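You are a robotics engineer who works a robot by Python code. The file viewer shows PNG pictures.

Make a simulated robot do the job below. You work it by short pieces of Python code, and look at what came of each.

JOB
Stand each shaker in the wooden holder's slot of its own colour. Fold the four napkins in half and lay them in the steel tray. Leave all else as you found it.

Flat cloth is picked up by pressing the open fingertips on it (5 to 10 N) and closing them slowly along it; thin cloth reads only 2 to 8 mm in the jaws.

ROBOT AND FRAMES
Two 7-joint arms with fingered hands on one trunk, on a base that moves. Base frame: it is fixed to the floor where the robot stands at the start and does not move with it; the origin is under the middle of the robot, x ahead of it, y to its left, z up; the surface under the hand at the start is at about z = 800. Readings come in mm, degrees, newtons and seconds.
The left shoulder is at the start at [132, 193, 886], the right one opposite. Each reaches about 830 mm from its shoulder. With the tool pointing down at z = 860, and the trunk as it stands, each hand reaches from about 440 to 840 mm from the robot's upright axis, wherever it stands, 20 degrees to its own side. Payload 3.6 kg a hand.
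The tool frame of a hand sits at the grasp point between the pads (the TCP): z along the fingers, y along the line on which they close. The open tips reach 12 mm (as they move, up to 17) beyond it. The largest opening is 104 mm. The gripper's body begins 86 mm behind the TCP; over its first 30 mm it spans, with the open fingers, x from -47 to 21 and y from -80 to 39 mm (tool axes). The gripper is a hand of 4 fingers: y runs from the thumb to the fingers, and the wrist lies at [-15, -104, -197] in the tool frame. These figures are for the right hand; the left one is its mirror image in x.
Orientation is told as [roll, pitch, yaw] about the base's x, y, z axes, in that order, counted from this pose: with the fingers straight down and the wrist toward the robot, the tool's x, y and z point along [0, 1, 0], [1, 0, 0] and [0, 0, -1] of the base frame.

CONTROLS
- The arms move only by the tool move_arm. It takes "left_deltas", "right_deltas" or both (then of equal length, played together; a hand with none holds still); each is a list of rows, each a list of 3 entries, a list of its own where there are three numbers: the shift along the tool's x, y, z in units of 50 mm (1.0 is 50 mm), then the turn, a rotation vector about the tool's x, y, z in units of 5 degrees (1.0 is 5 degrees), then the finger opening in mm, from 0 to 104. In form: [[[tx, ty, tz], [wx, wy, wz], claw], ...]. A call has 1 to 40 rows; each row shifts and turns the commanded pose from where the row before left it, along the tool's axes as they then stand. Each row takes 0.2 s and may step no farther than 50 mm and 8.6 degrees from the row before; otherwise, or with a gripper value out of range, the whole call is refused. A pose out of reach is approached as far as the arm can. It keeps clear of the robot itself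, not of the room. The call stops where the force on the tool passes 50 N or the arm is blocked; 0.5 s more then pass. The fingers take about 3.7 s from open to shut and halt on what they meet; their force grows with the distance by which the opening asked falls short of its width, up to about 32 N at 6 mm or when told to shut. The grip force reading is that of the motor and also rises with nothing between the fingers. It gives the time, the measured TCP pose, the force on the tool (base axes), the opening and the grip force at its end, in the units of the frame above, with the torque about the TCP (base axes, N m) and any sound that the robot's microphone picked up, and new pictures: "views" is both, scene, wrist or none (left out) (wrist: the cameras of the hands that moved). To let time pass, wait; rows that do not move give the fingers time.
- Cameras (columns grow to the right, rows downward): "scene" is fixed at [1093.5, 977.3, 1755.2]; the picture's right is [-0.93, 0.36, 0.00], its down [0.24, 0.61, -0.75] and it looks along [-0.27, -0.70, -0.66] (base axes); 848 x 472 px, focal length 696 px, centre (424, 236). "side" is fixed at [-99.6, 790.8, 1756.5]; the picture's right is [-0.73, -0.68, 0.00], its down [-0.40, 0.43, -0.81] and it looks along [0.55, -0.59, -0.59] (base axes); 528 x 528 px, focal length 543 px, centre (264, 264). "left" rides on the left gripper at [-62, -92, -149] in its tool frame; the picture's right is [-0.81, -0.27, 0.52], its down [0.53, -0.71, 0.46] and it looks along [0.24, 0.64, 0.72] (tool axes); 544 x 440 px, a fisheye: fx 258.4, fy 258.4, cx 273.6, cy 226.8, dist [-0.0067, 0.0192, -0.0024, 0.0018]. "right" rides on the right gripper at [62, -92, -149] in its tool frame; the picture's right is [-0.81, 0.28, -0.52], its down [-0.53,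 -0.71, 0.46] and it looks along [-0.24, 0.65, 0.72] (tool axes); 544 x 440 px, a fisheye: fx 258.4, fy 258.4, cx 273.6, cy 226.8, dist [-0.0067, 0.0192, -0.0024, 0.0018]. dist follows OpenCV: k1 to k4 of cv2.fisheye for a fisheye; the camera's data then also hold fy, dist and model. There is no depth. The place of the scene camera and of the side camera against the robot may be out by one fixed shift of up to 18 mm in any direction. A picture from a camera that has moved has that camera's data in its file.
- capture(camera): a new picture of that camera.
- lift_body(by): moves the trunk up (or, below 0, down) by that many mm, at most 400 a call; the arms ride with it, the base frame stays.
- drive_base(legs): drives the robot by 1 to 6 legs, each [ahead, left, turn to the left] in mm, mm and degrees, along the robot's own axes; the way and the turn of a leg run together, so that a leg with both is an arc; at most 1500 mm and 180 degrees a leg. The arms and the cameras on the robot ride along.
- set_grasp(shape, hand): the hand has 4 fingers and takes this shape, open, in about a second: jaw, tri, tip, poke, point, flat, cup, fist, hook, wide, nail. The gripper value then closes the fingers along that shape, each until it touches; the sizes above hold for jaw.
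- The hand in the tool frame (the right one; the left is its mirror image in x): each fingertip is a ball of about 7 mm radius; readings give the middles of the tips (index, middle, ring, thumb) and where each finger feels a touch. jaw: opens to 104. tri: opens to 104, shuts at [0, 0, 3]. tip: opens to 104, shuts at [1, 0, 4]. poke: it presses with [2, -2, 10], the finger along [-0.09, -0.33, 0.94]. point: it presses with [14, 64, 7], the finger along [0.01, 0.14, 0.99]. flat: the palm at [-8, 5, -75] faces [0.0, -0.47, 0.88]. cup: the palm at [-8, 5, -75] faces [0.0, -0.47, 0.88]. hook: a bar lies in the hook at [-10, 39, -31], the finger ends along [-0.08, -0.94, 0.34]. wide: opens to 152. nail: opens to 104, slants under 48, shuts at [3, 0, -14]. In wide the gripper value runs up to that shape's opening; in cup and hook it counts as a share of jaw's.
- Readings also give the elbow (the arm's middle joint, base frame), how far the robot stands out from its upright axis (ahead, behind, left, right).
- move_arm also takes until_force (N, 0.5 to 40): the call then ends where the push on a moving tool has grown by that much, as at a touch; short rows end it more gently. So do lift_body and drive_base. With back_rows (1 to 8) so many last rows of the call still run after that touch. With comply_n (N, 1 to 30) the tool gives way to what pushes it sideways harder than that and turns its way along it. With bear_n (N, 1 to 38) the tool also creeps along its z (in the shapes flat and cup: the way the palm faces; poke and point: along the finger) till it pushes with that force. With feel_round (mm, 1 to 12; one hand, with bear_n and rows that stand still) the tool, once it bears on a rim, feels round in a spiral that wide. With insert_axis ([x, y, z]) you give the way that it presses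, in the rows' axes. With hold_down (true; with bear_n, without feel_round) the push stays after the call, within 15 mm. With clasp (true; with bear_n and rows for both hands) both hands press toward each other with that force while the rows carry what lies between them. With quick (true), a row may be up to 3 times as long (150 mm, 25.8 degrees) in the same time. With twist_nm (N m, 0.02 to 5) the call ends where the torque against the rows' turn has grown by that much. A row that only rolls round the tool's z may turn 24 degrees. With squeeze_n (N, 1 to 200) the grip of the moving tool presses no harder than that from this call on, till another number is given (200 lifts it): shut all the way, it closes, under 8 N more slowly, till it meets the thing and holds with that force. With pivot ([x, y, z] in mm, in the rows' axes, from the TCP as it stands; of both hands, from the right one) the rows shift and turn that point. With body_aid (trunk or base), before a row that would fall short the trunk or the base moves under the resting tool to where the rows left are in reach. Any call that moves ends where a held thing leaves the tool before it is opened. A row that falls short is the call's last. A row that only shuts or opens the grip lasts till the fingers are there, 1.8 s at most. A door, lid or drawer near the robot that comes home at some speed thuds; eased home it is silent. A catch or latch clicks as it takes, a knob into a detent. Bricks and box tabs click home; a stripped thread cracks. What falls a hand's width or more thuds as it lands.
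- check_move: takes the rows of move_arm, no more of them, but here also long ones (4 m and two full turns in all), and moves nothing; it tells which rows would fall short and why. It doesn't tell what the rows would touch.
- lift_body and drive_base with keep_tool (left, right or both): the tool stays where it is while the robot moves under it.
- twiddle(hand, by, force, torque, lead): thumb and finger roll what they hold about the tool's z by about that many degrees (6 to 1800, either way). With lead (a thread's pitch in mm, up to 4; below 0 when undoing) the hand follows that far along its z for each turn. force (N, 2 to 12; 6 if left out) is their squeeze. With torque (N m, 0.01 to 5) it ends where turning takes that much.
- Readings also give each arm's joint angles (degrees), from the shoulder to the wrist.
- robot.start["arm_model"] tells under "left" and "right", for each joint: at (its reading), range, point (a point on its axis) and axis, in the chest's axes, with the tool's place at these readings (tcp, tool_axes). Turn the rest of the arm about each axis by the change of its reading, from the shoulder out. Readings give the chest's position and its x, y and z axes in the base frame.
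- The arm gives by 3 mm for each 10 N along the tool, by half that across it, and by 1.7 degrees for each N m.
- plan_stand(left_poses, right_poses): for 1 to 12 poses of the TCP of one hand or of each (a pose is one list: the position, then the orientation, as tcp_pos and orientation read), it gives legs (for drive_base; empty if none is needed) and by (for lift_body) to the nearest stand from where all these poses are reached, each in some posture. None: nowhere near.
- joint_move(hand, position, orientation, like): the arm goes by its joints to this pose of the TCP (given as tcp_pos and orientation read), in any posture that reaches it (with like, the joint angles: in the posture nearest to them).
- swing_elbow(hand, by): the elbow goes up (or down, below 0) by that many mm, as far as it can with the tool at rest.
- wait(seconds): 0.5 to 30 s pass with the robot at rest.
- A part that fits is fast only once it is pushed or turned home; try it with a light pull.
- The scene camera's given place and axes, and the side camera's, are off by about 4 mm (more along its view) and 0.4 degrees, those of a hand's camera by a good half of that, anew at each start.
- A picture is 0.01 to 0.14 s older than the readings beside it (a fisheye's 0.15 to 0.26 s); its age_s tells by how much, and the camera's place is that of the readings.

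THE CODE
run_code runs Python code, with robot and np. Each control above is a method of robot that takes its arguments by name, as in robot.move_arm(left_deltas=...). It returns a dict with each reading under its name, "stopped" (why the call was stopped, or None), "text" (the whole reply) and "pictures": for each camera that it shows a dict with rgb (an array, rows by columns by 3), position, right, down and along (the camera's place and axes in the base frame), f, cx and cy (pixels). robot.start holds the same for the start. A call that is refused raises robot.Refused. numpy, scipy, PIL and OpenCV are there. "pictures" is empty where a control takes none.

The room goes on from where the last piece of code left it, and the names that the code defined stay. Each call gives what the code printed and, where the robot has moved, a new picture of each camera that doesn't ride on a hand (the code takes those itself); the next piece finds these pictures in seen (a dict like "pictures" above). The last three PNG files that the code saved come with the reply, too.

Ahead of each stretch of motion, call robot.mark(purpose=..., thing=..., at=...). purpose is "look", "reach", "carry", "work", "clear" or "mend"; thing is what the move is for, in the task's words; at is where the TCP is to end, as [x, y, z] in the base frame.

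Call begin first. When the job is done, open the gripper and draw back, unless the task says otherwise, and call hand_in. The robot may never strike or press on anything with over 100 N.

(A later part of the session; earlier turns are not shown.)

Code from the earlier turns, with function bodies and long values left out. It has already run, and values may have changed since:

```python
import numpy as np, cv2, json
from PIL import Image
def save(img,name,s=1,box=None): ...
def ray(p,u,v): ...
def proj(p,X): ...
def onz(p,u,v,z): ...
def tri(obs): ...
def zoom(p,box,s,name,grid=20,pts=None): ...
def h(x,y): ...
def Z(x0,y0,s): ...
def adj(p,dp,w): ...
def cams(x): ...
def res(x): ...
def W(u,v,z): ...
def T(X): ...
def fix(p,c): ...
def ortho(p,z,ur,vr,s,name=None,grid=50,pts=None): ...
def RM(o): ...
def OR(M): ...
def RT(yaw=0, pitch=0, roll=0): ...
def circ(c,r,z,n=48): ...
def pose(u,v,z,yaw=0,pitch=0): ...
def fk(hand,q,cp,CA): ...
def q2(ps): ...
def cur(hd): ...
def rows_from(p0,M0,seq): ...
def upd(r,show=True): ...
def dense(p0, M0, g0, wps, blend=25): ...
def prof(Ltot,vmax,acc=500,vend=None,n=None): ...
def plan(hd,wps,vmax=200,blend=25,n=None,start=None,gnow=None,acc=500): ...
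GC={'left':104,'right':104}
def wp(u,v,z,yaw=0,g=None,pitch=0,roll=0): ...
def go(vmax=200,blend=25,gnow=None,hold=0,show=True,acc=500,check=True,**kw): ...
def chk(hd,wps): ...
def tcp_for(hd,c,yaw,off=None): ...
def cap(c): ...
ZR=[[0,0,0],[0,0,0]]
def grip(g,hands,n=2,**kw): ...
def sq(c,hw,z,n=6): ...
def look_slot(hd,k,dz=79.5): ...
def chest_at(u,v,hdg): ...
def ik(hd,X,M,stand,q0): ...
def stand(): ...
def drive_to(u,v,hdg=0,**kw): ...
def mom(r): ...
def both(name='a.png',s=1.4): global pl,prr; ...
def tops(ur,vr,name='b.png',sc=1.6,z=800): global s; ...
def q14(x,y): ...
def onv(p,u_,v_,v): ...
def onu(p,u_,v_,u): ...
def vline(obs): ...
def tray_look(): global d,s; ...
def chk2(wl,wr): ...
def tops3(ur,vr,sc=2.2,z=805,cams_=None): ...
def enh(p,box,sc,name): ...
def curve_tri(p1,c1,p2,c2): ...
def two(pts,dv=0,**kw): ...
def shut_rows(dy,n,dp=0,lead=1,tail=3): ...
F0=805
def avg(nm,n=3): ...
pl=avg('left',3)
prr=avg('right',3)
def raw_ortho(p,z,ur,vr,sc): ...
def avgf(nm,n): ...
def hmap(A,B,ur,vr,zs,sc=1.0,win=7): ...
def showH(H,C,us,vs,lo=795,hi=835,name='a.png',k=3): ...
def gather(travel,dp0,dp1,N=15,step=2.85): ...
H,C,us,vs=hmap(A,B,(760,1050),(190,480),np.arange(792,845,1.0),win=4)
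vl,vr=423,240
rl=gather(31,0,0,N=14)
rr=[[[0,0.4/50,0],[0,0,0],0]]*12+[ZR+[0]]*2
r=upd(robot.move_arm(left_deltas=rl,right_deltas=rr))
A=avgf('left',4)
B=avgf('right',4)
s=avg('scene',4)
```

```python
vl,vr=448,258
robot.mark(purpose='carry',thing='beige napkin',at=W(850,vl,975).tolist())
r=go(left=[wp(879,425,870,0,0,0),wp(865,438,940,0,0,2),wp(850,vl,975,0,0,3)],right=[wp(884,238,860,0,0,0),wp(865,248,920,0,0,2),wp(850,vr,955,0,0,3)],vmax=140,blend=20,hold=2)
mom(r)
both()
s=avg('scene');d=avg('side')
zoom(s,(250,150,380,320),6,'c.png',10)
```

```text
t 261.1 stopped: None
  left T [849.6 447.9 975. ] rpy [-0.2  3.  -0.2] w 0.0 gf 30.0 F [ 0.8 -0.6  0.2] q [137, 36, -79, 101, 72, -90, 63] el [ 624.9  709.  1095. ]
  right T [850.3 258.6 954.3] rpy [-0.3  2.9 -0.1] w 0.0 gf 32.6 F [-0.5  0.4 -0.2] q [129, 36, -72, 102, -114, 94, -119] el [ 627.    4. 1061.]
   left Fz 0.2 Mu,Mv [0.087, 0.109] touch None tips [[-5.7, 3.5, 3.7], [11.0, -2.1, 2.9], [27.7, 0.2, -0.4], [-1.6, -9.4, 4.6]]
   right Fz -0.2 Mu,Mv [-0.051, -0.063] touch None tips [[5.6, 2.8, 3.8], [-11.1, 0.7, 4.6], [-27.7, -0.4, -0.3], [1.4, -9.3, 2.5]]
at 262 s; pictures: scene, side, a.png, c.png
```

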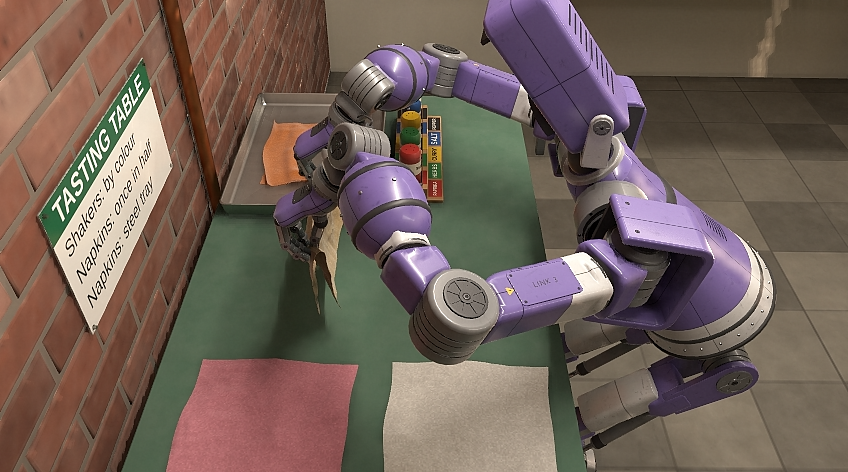

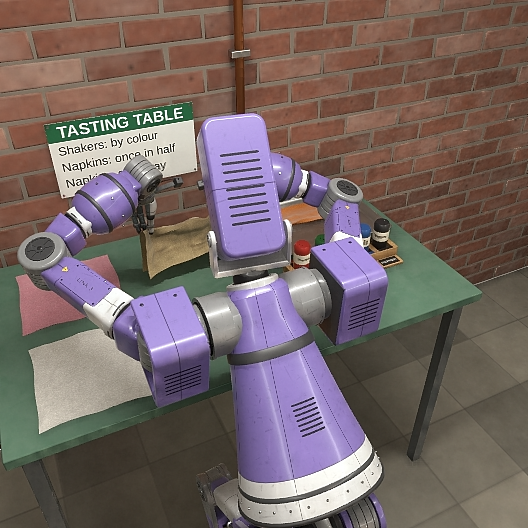

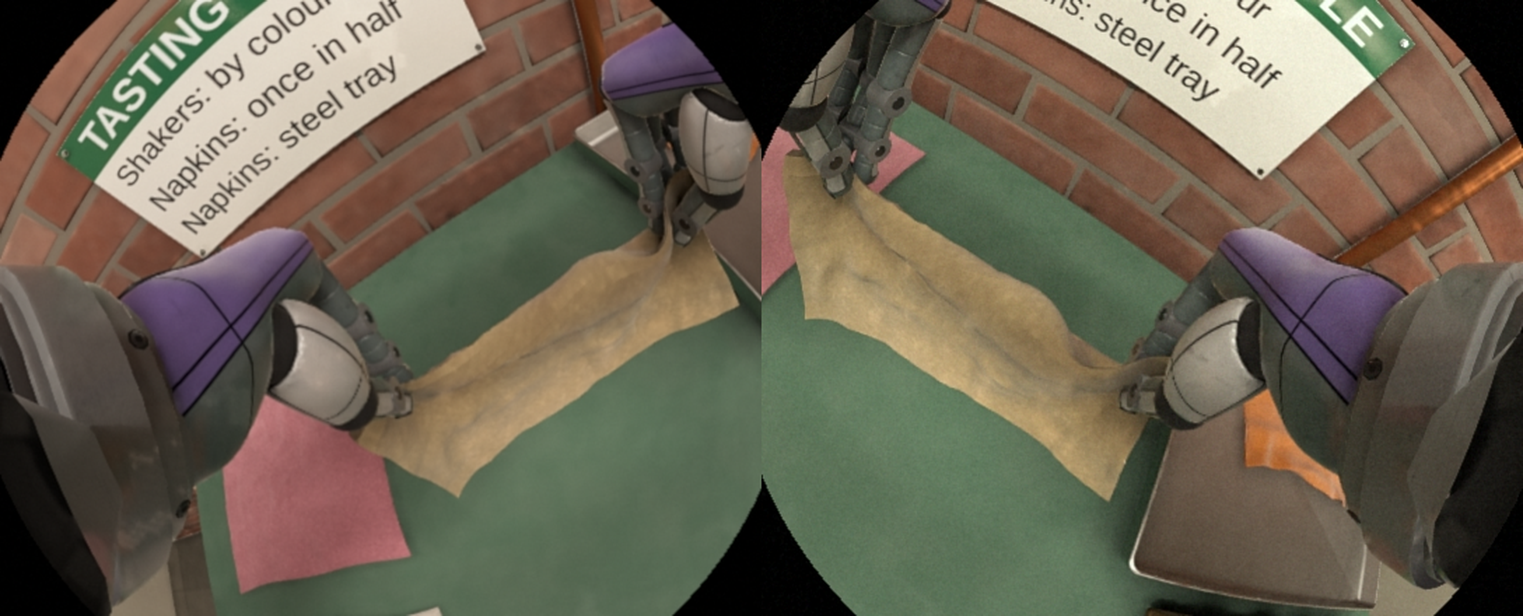

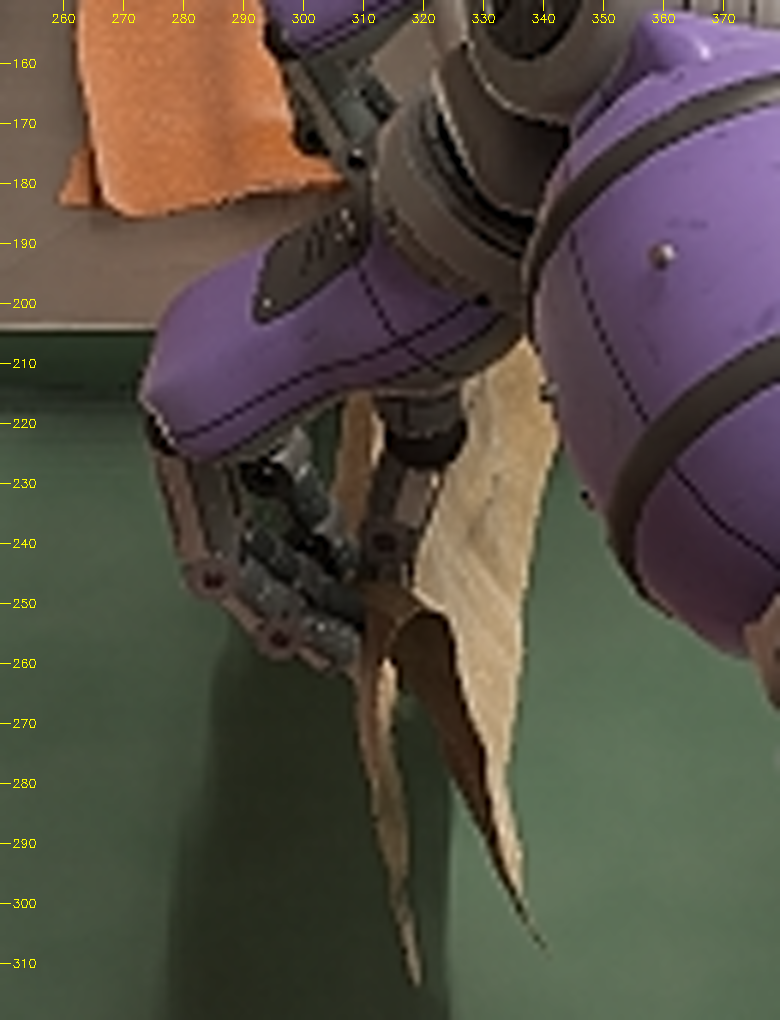

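```python
for nm,obs in dict(NL=[(pl,)+q14(459,497),(prr,)+q14(806,318),(s,340.5,308)],NR=[(pl,)+q14(737,307),(prr,)+q14(1110,500)]).items():
    X,e=tri(obs); print(nm,T(X),e)
print('far left',onv(s,319,314,478))
zoom(d,(130,200,230,295),10,'b.png',10)
# reach check for the lay at the tray stand (same robot-relative poses)
st=stand(); print(st)
```

```text
NL [803.4 473.7 846.4] [[0.0, -2.6], [-0.2, -1.5], [2.1, 0.4]]
NR [803.6 212.7 862.5] [[-0.9, -0.8], [-0.3, 1.3]]
far left [844.9 478.  835.9]
[265.  357.9  -0.3]
at 262 s; pictures: b.png
```

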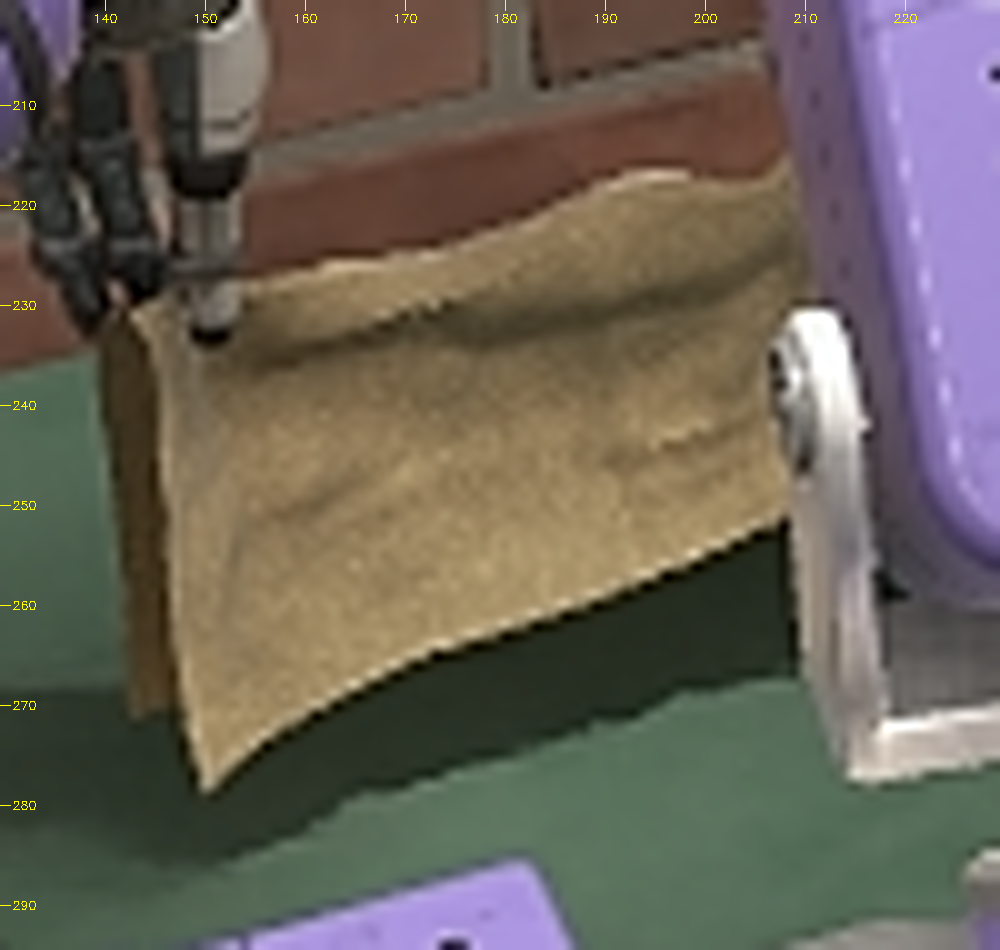

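```python
robot.mark(purpose='carry',thing='beige napkin',at=W(850,38,975).tolist())
r=drive_to(265,-52,0)
both()
s=avg('scene');d=avg('side')
zoom(s,(280,60,390,200),7,'c.png',10); zoom(d,(270,160,380,265),9,'b.png',10)
```

```text
t 266.2 stopped: None
  left T [850.3  40.  974.5] rpy [-0.2  3.   0. ] w 0.0 gf 29.7 F [ 0.5 -0.5  0. ] q [137, 36, -79, 101, 72, -90, 63] el [ 623.8  299.9 1095. ]
  right T [ 851.4 -149.8  954.3] rpy [-0.3  2.9  0.1] w 0.0 gf 32.2 F [-0.5  0.4  0.1] q [129, 36, -72, 102, -114, 94, -119] el [ 629.  -404.9 1060. ]
stand [268.6 -54.2   0.1] [630.0, 290.0, 420.0, 420.0]
at 266 s; pictures: scene, side, a.png, c.png, b.png
```

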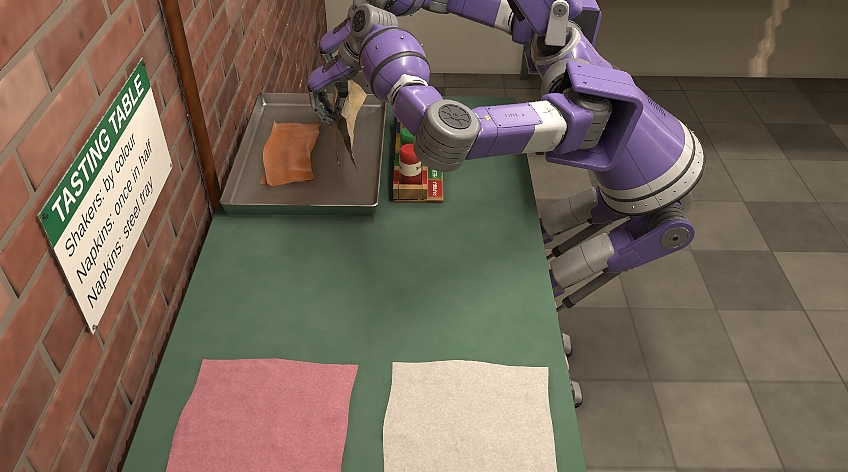

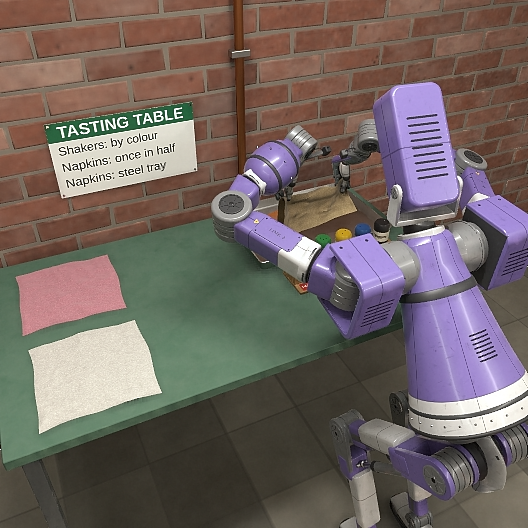

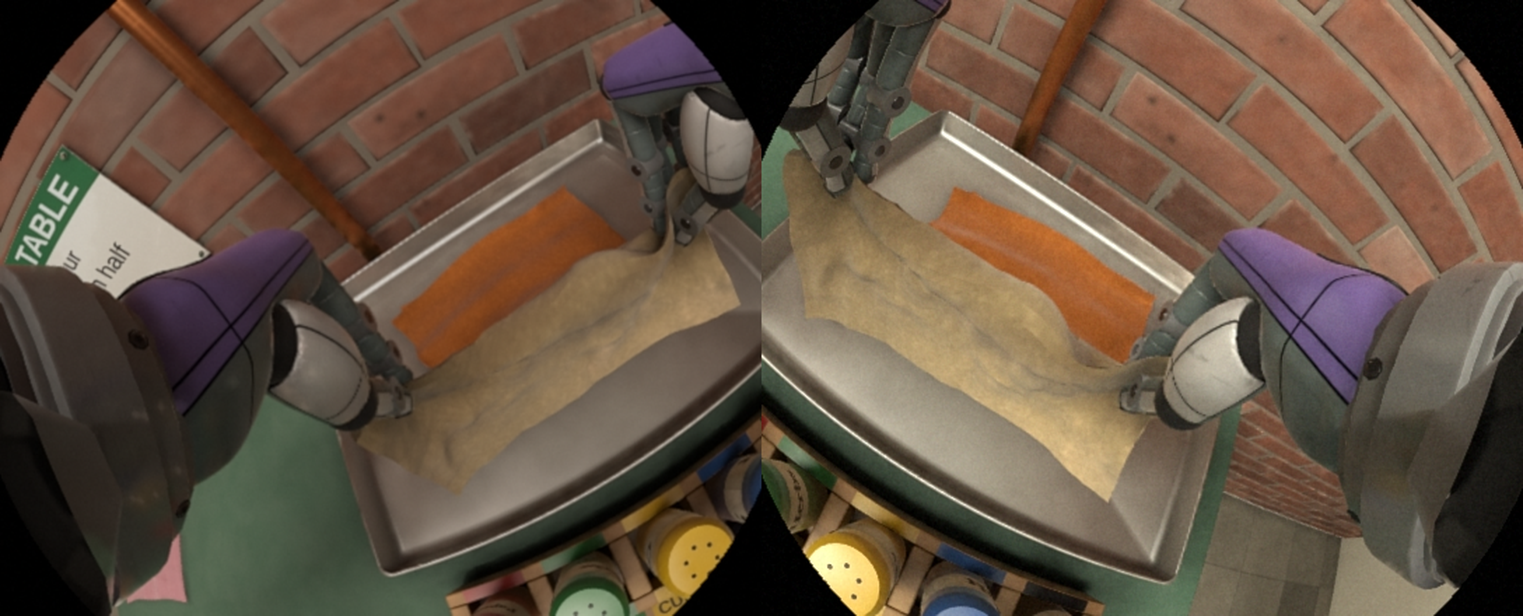

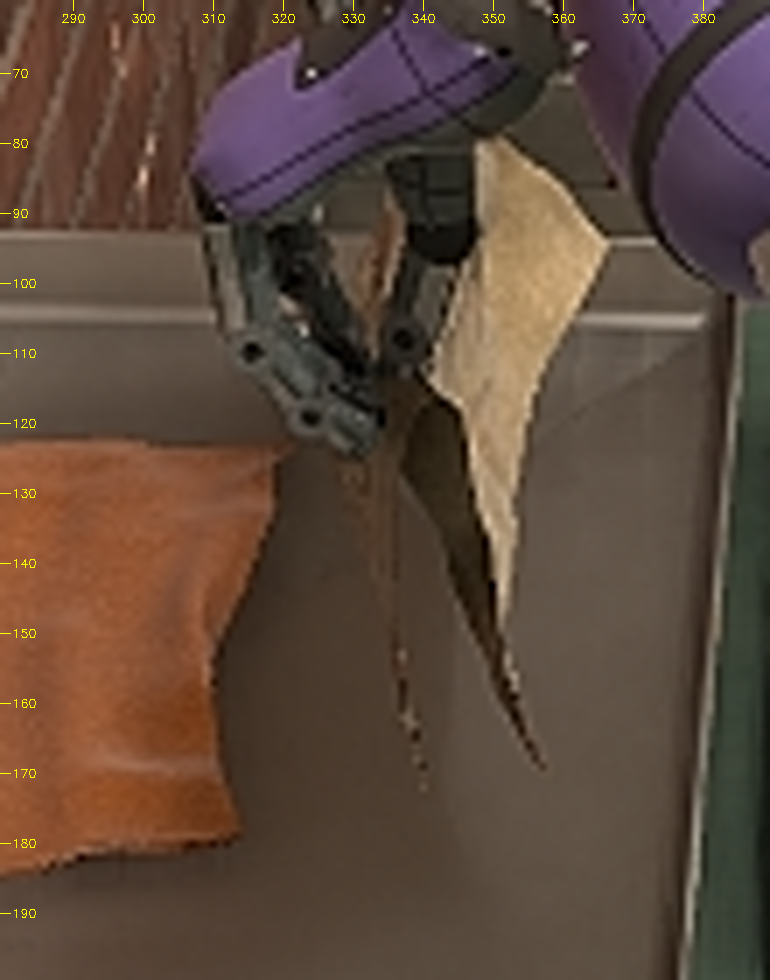

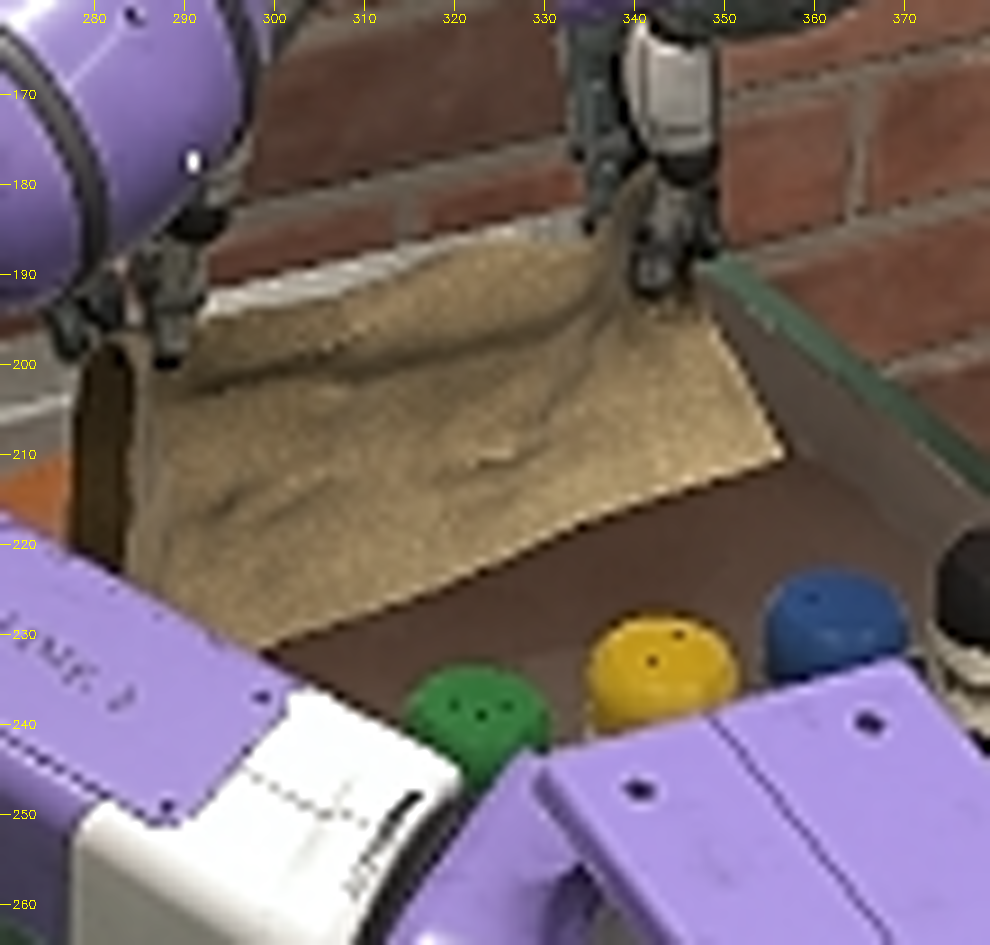

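```python
vl,vr=38,-152
robot.mark(purpose='carry',thing='beige napkin',at=W(913,vl,822).tolist())
Lp=[(803,156,0),(802,137,0),(828,116,2),(882,55,5),(913,17,6)]
Rp=[(803,128,0),(802,109,0),(825,89,3),(862,45,9),(884,17,12)]
r=go(left=[wp(u,vl,F0+h,0,0,p) for u,h,p in Lp],right=[wp(u,vr,F0+h,0,0,p) for u,h,p in Rp],vmax=110,blend=12,hold=1)
both()
s=avg('scene');d=avg('side')
zoom(s,(270,90,390,200),8,'c.png',10); zoom(d,(270,160,380,265),9,'b.png',10)
tops3((750,1000),(-230,100),2.8,808,[pl,prr])
```

```text
t 269.1 stopped: None
  left T [913.1  38.6 822. ] rpy [ 0.   6.1 -0.1] w 0.0 gf 30.2 F [ 0.4 -0.6  0.3] q [123, 30, -87, 86, 61, -74, 59] el [ 643.4  274.2 1023. ]
  right T [ 883.8 -151.5  822.4] rpy [-0.2 11.9  0. ] w 0.0 gf 32.1 F [-0.1  0.3  0.7] q [118, 32, -78, 89, -118, 83, -124] el [ 637.9 -386.5 1003. ]
at 269 s; pictures: scene, side, c.png, b.png, a.png
```

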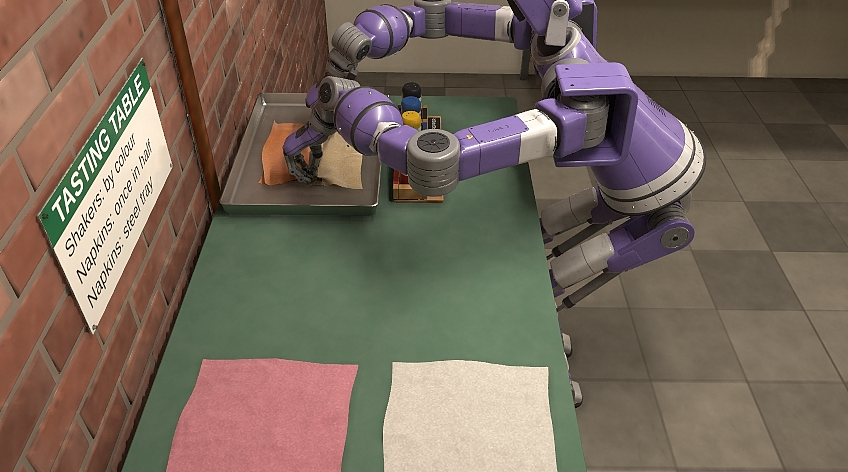

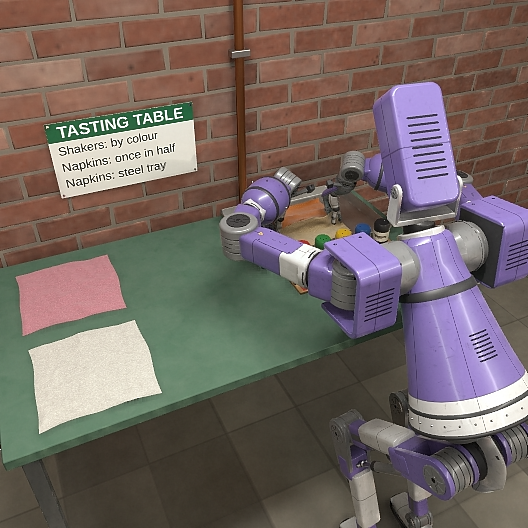

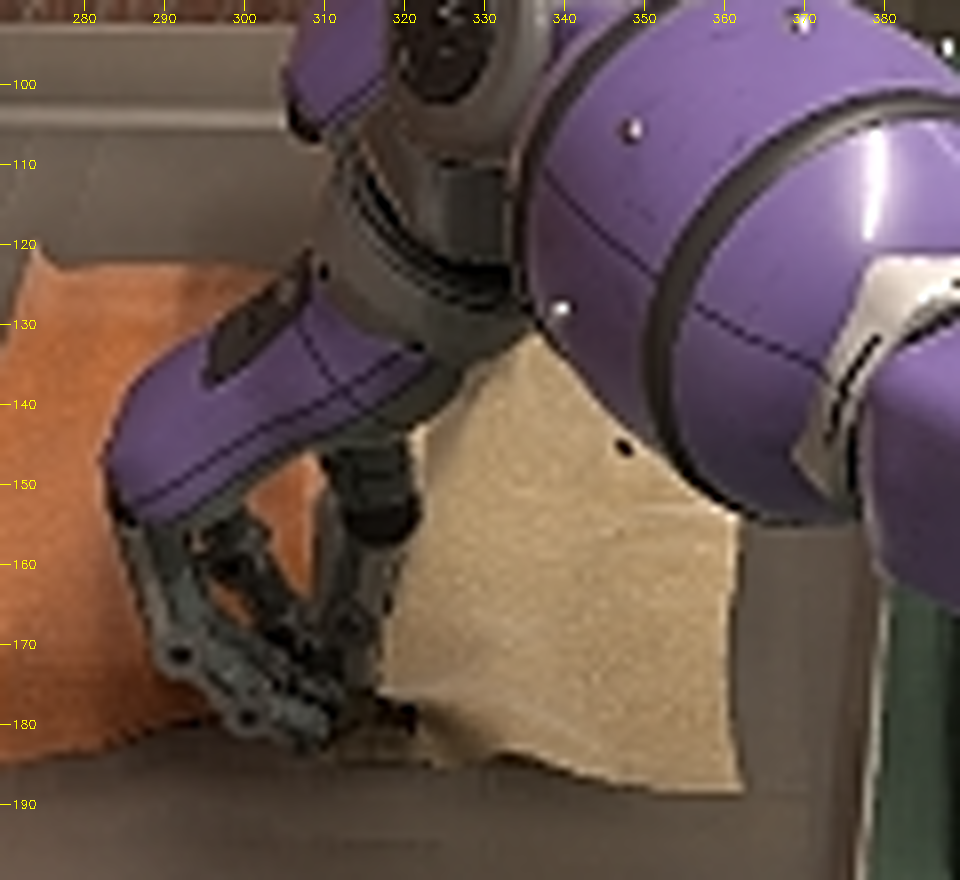

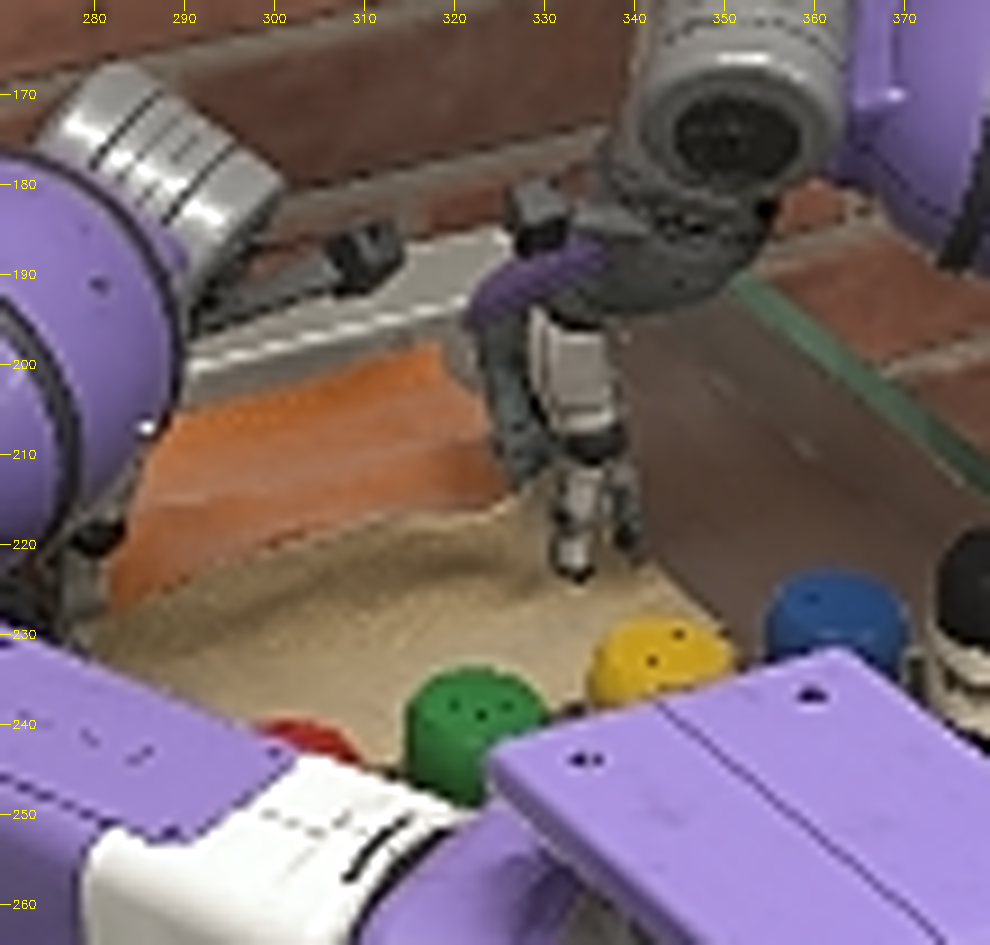

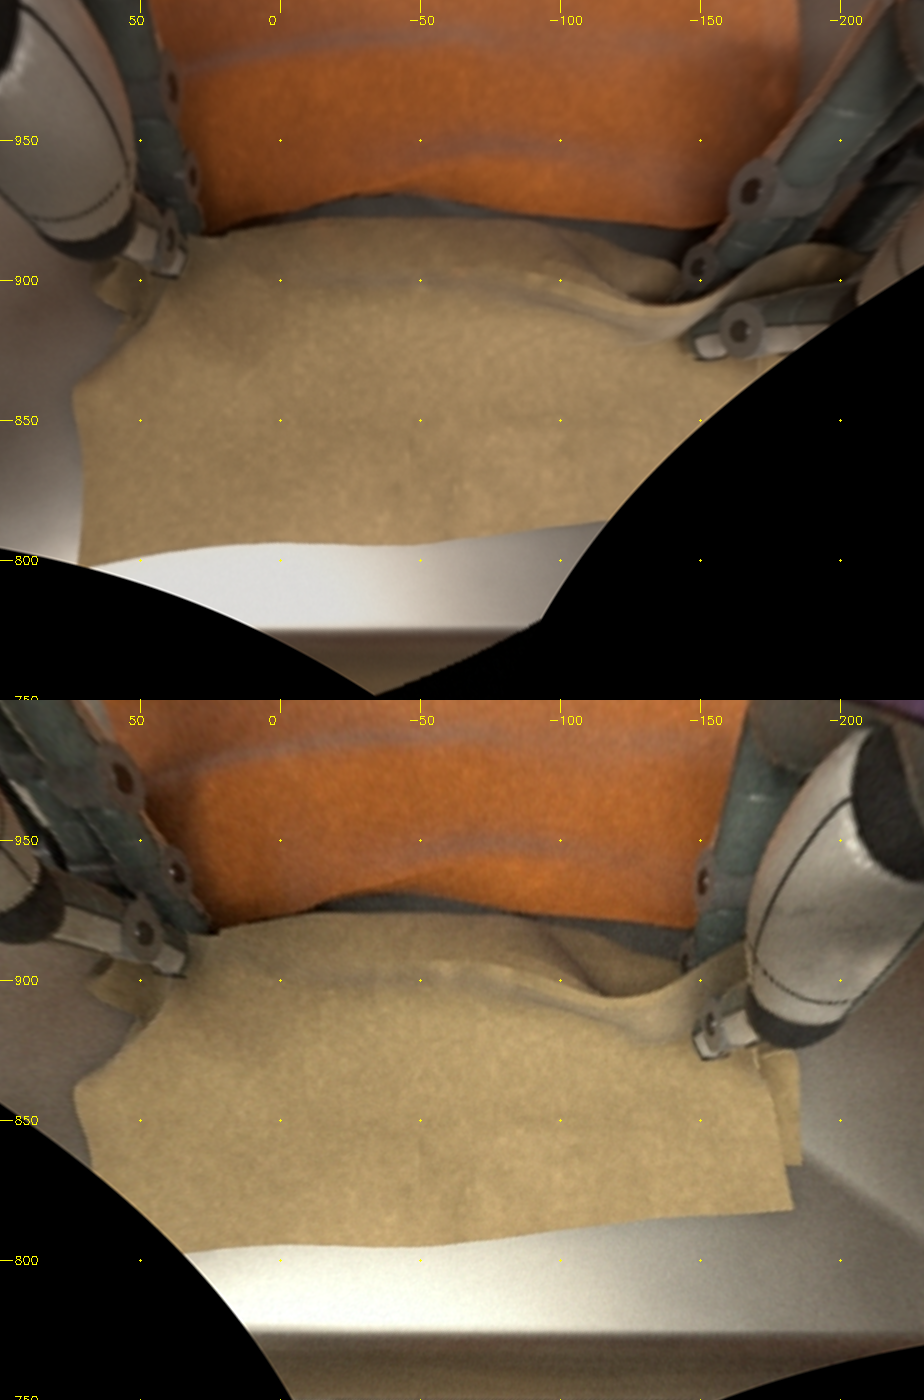

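```python
robot.mark(purpose='clear',thing='beige napkin',at=W(913,vl,822).tolist())
r=robot.move_arm(left_deltas=[ZR+[18]],right_deltas=[ZR+[30]]); upd(r); GC['left']=18; GC['right']=30
both()
s=avg('scene');d=avg('side')
zoom(d,(270,160,380,265),9,'b.png',10)
zoom(pl,(400,60,544,200),7,'c.png',20)
```

```text
t 270.2 stopped: None
  left T [913.2  38.5 822.1] rpy [ 0.   6.  -0.1] w 19.4 gf 0.2 F [ 0.4 -0.7  0. ] q [123, 30, -87, 86, 61, -74, 59] el [ 643.   275.2 1023. ]
  right T [ 883.9 -151.7  822.3] rpy [-0.2 11.8  0. ] w 31.4 gf 0.1 F [-0.3  0.3 -0.1] q [118, 32, -78, 89, -118, 83, -124] el [ 637.9 -386.5 1003. ]
at 270 s; pictures: scene, side, a.png, b.png, c.png
```

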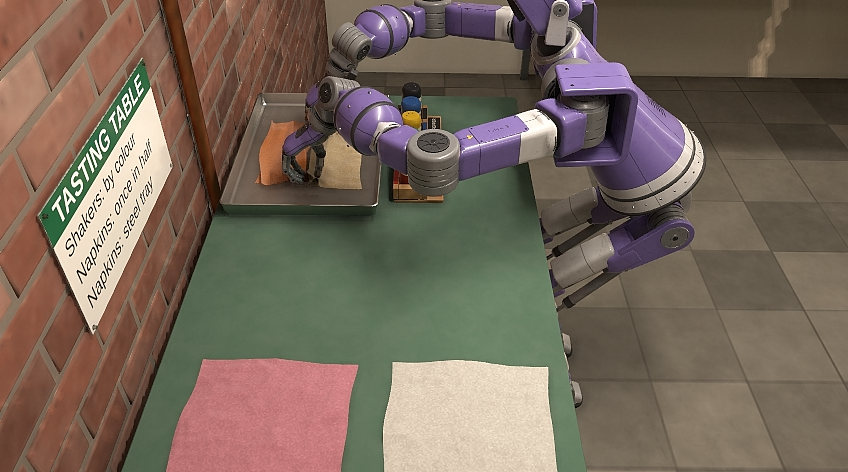

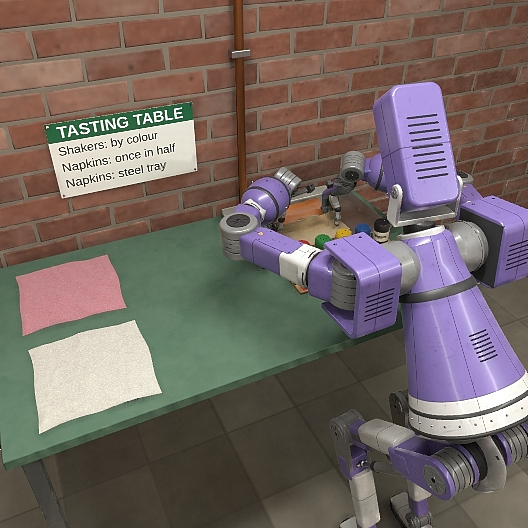

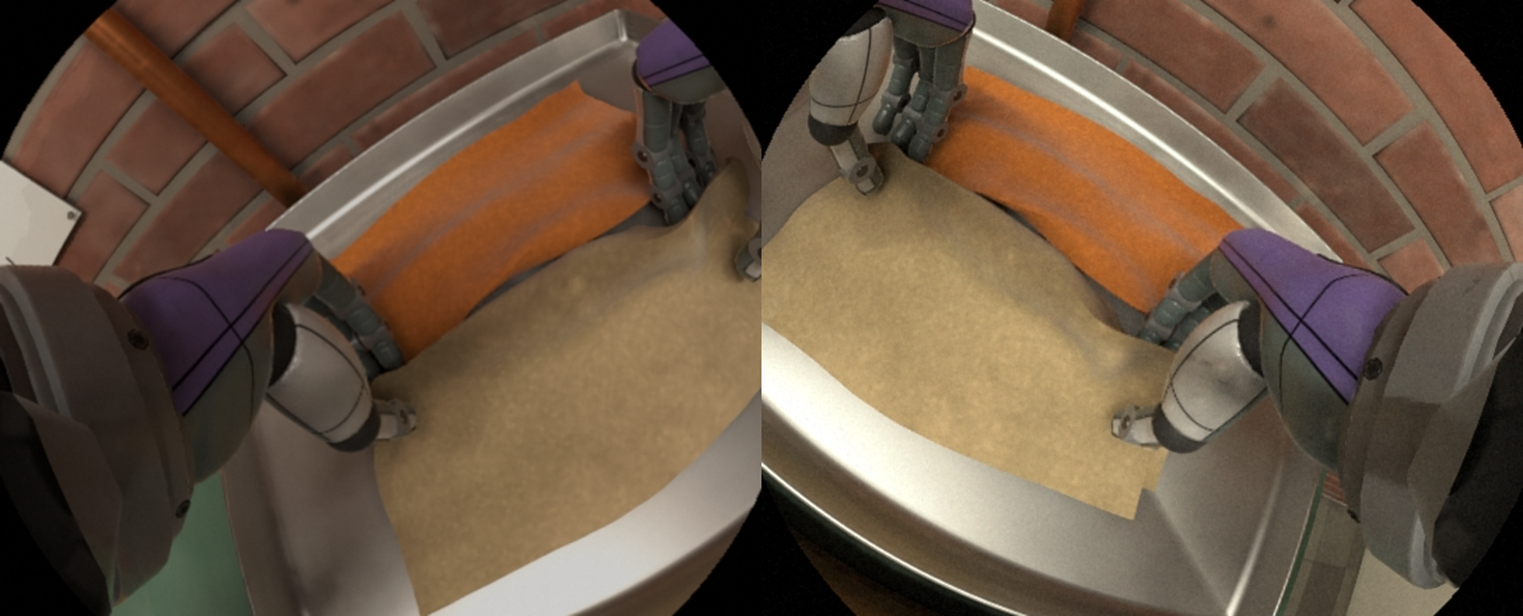

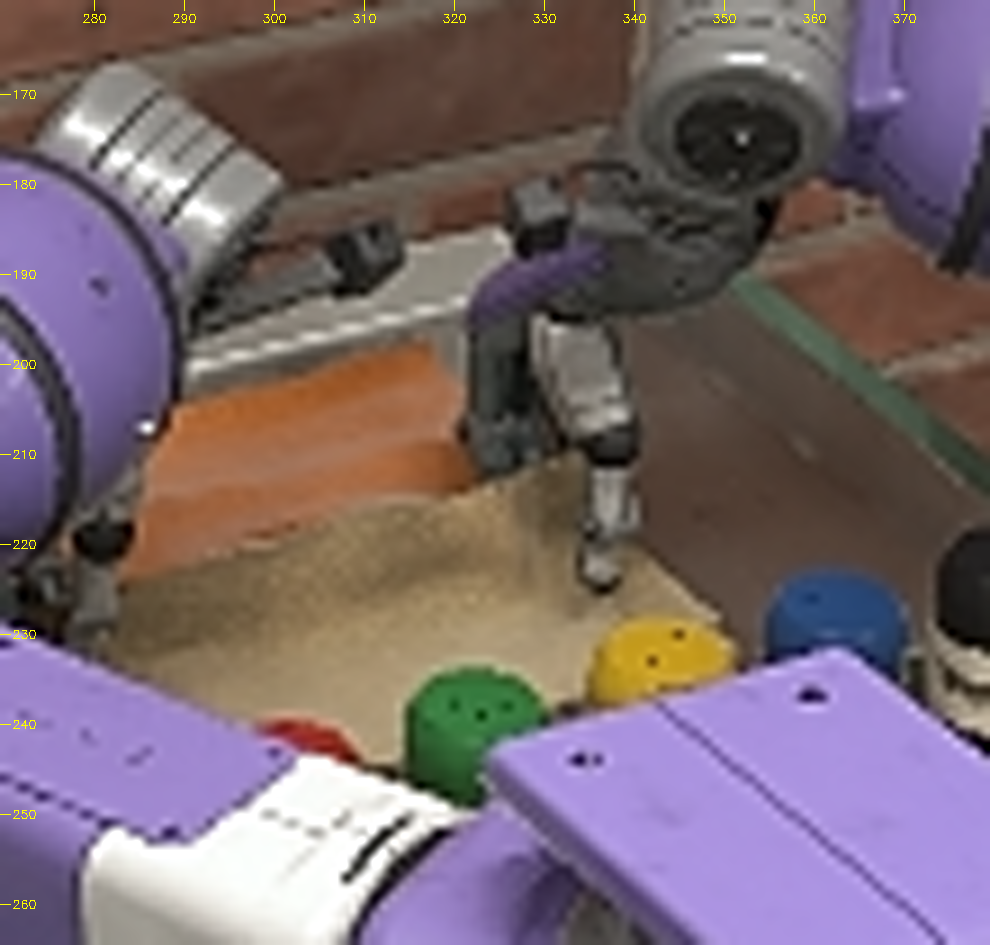

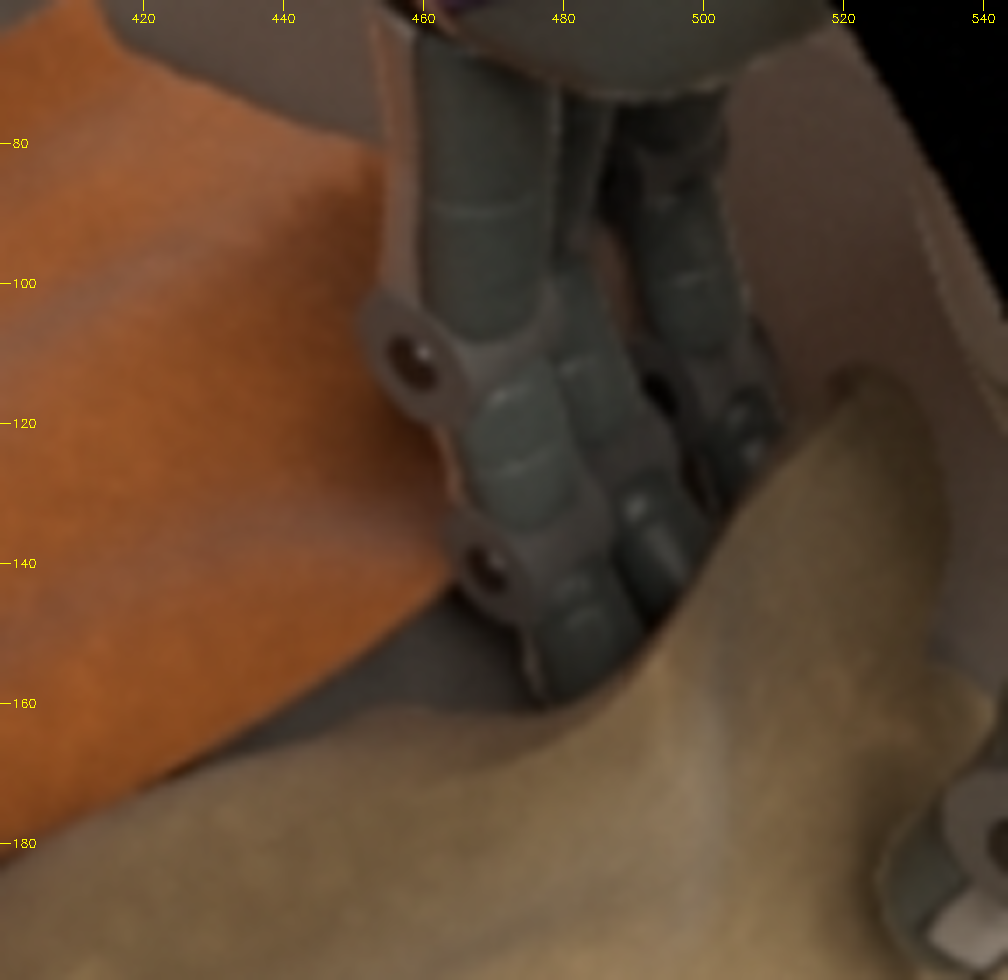

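```python
robot.mark(purpose='clear',thing='beige napkin',at=W(945,vl,905).tolist())
r=go(left=[wp(920,vl,840,0,20,4),wp(932,vl,865,0,40,2),wp(945,45,905,0,66,0)],right=[wp(900,vr,833,0,30,0),wp(925,vr,834,0,30,-8),wp(940,vr,860,0,40,-4),wp(945,-145,905,0,66,0)],vmax=100,blend=10,hold=1)
both()
s=avg('scene');d=avg('side')
zoom(s,(240,90,390,200),7,'c.png',10); zoom(d,(260,160,380,265),9,'b.png',10)
tops3((770,1070),(-230,100),2.8,808,[pl,prr])
```

```text
t 272.9 stopped: None
  left T [944.7  44.6 905.5] rpy [ 0.   0.2 -0.1] w 65.5 gf 0.0 F [ 0.4 -0.7  0.1] q [130, 29, -83, 82, 63, -76, 54] el [ 645.5  268.6 1058. ]
  right T [ 945.6 -145.4  904.9] rpy [ 0.2 -0.1  0.1] w 64.0 gf 0.0 F [-0.1  0.4 -0.2] q [125, 28, -76, 82, -122, 80, -128] el [ 648.7 -367.3 1037. ]
at 273 s; pictures: scene, side, c.png, b.png, a.png
```

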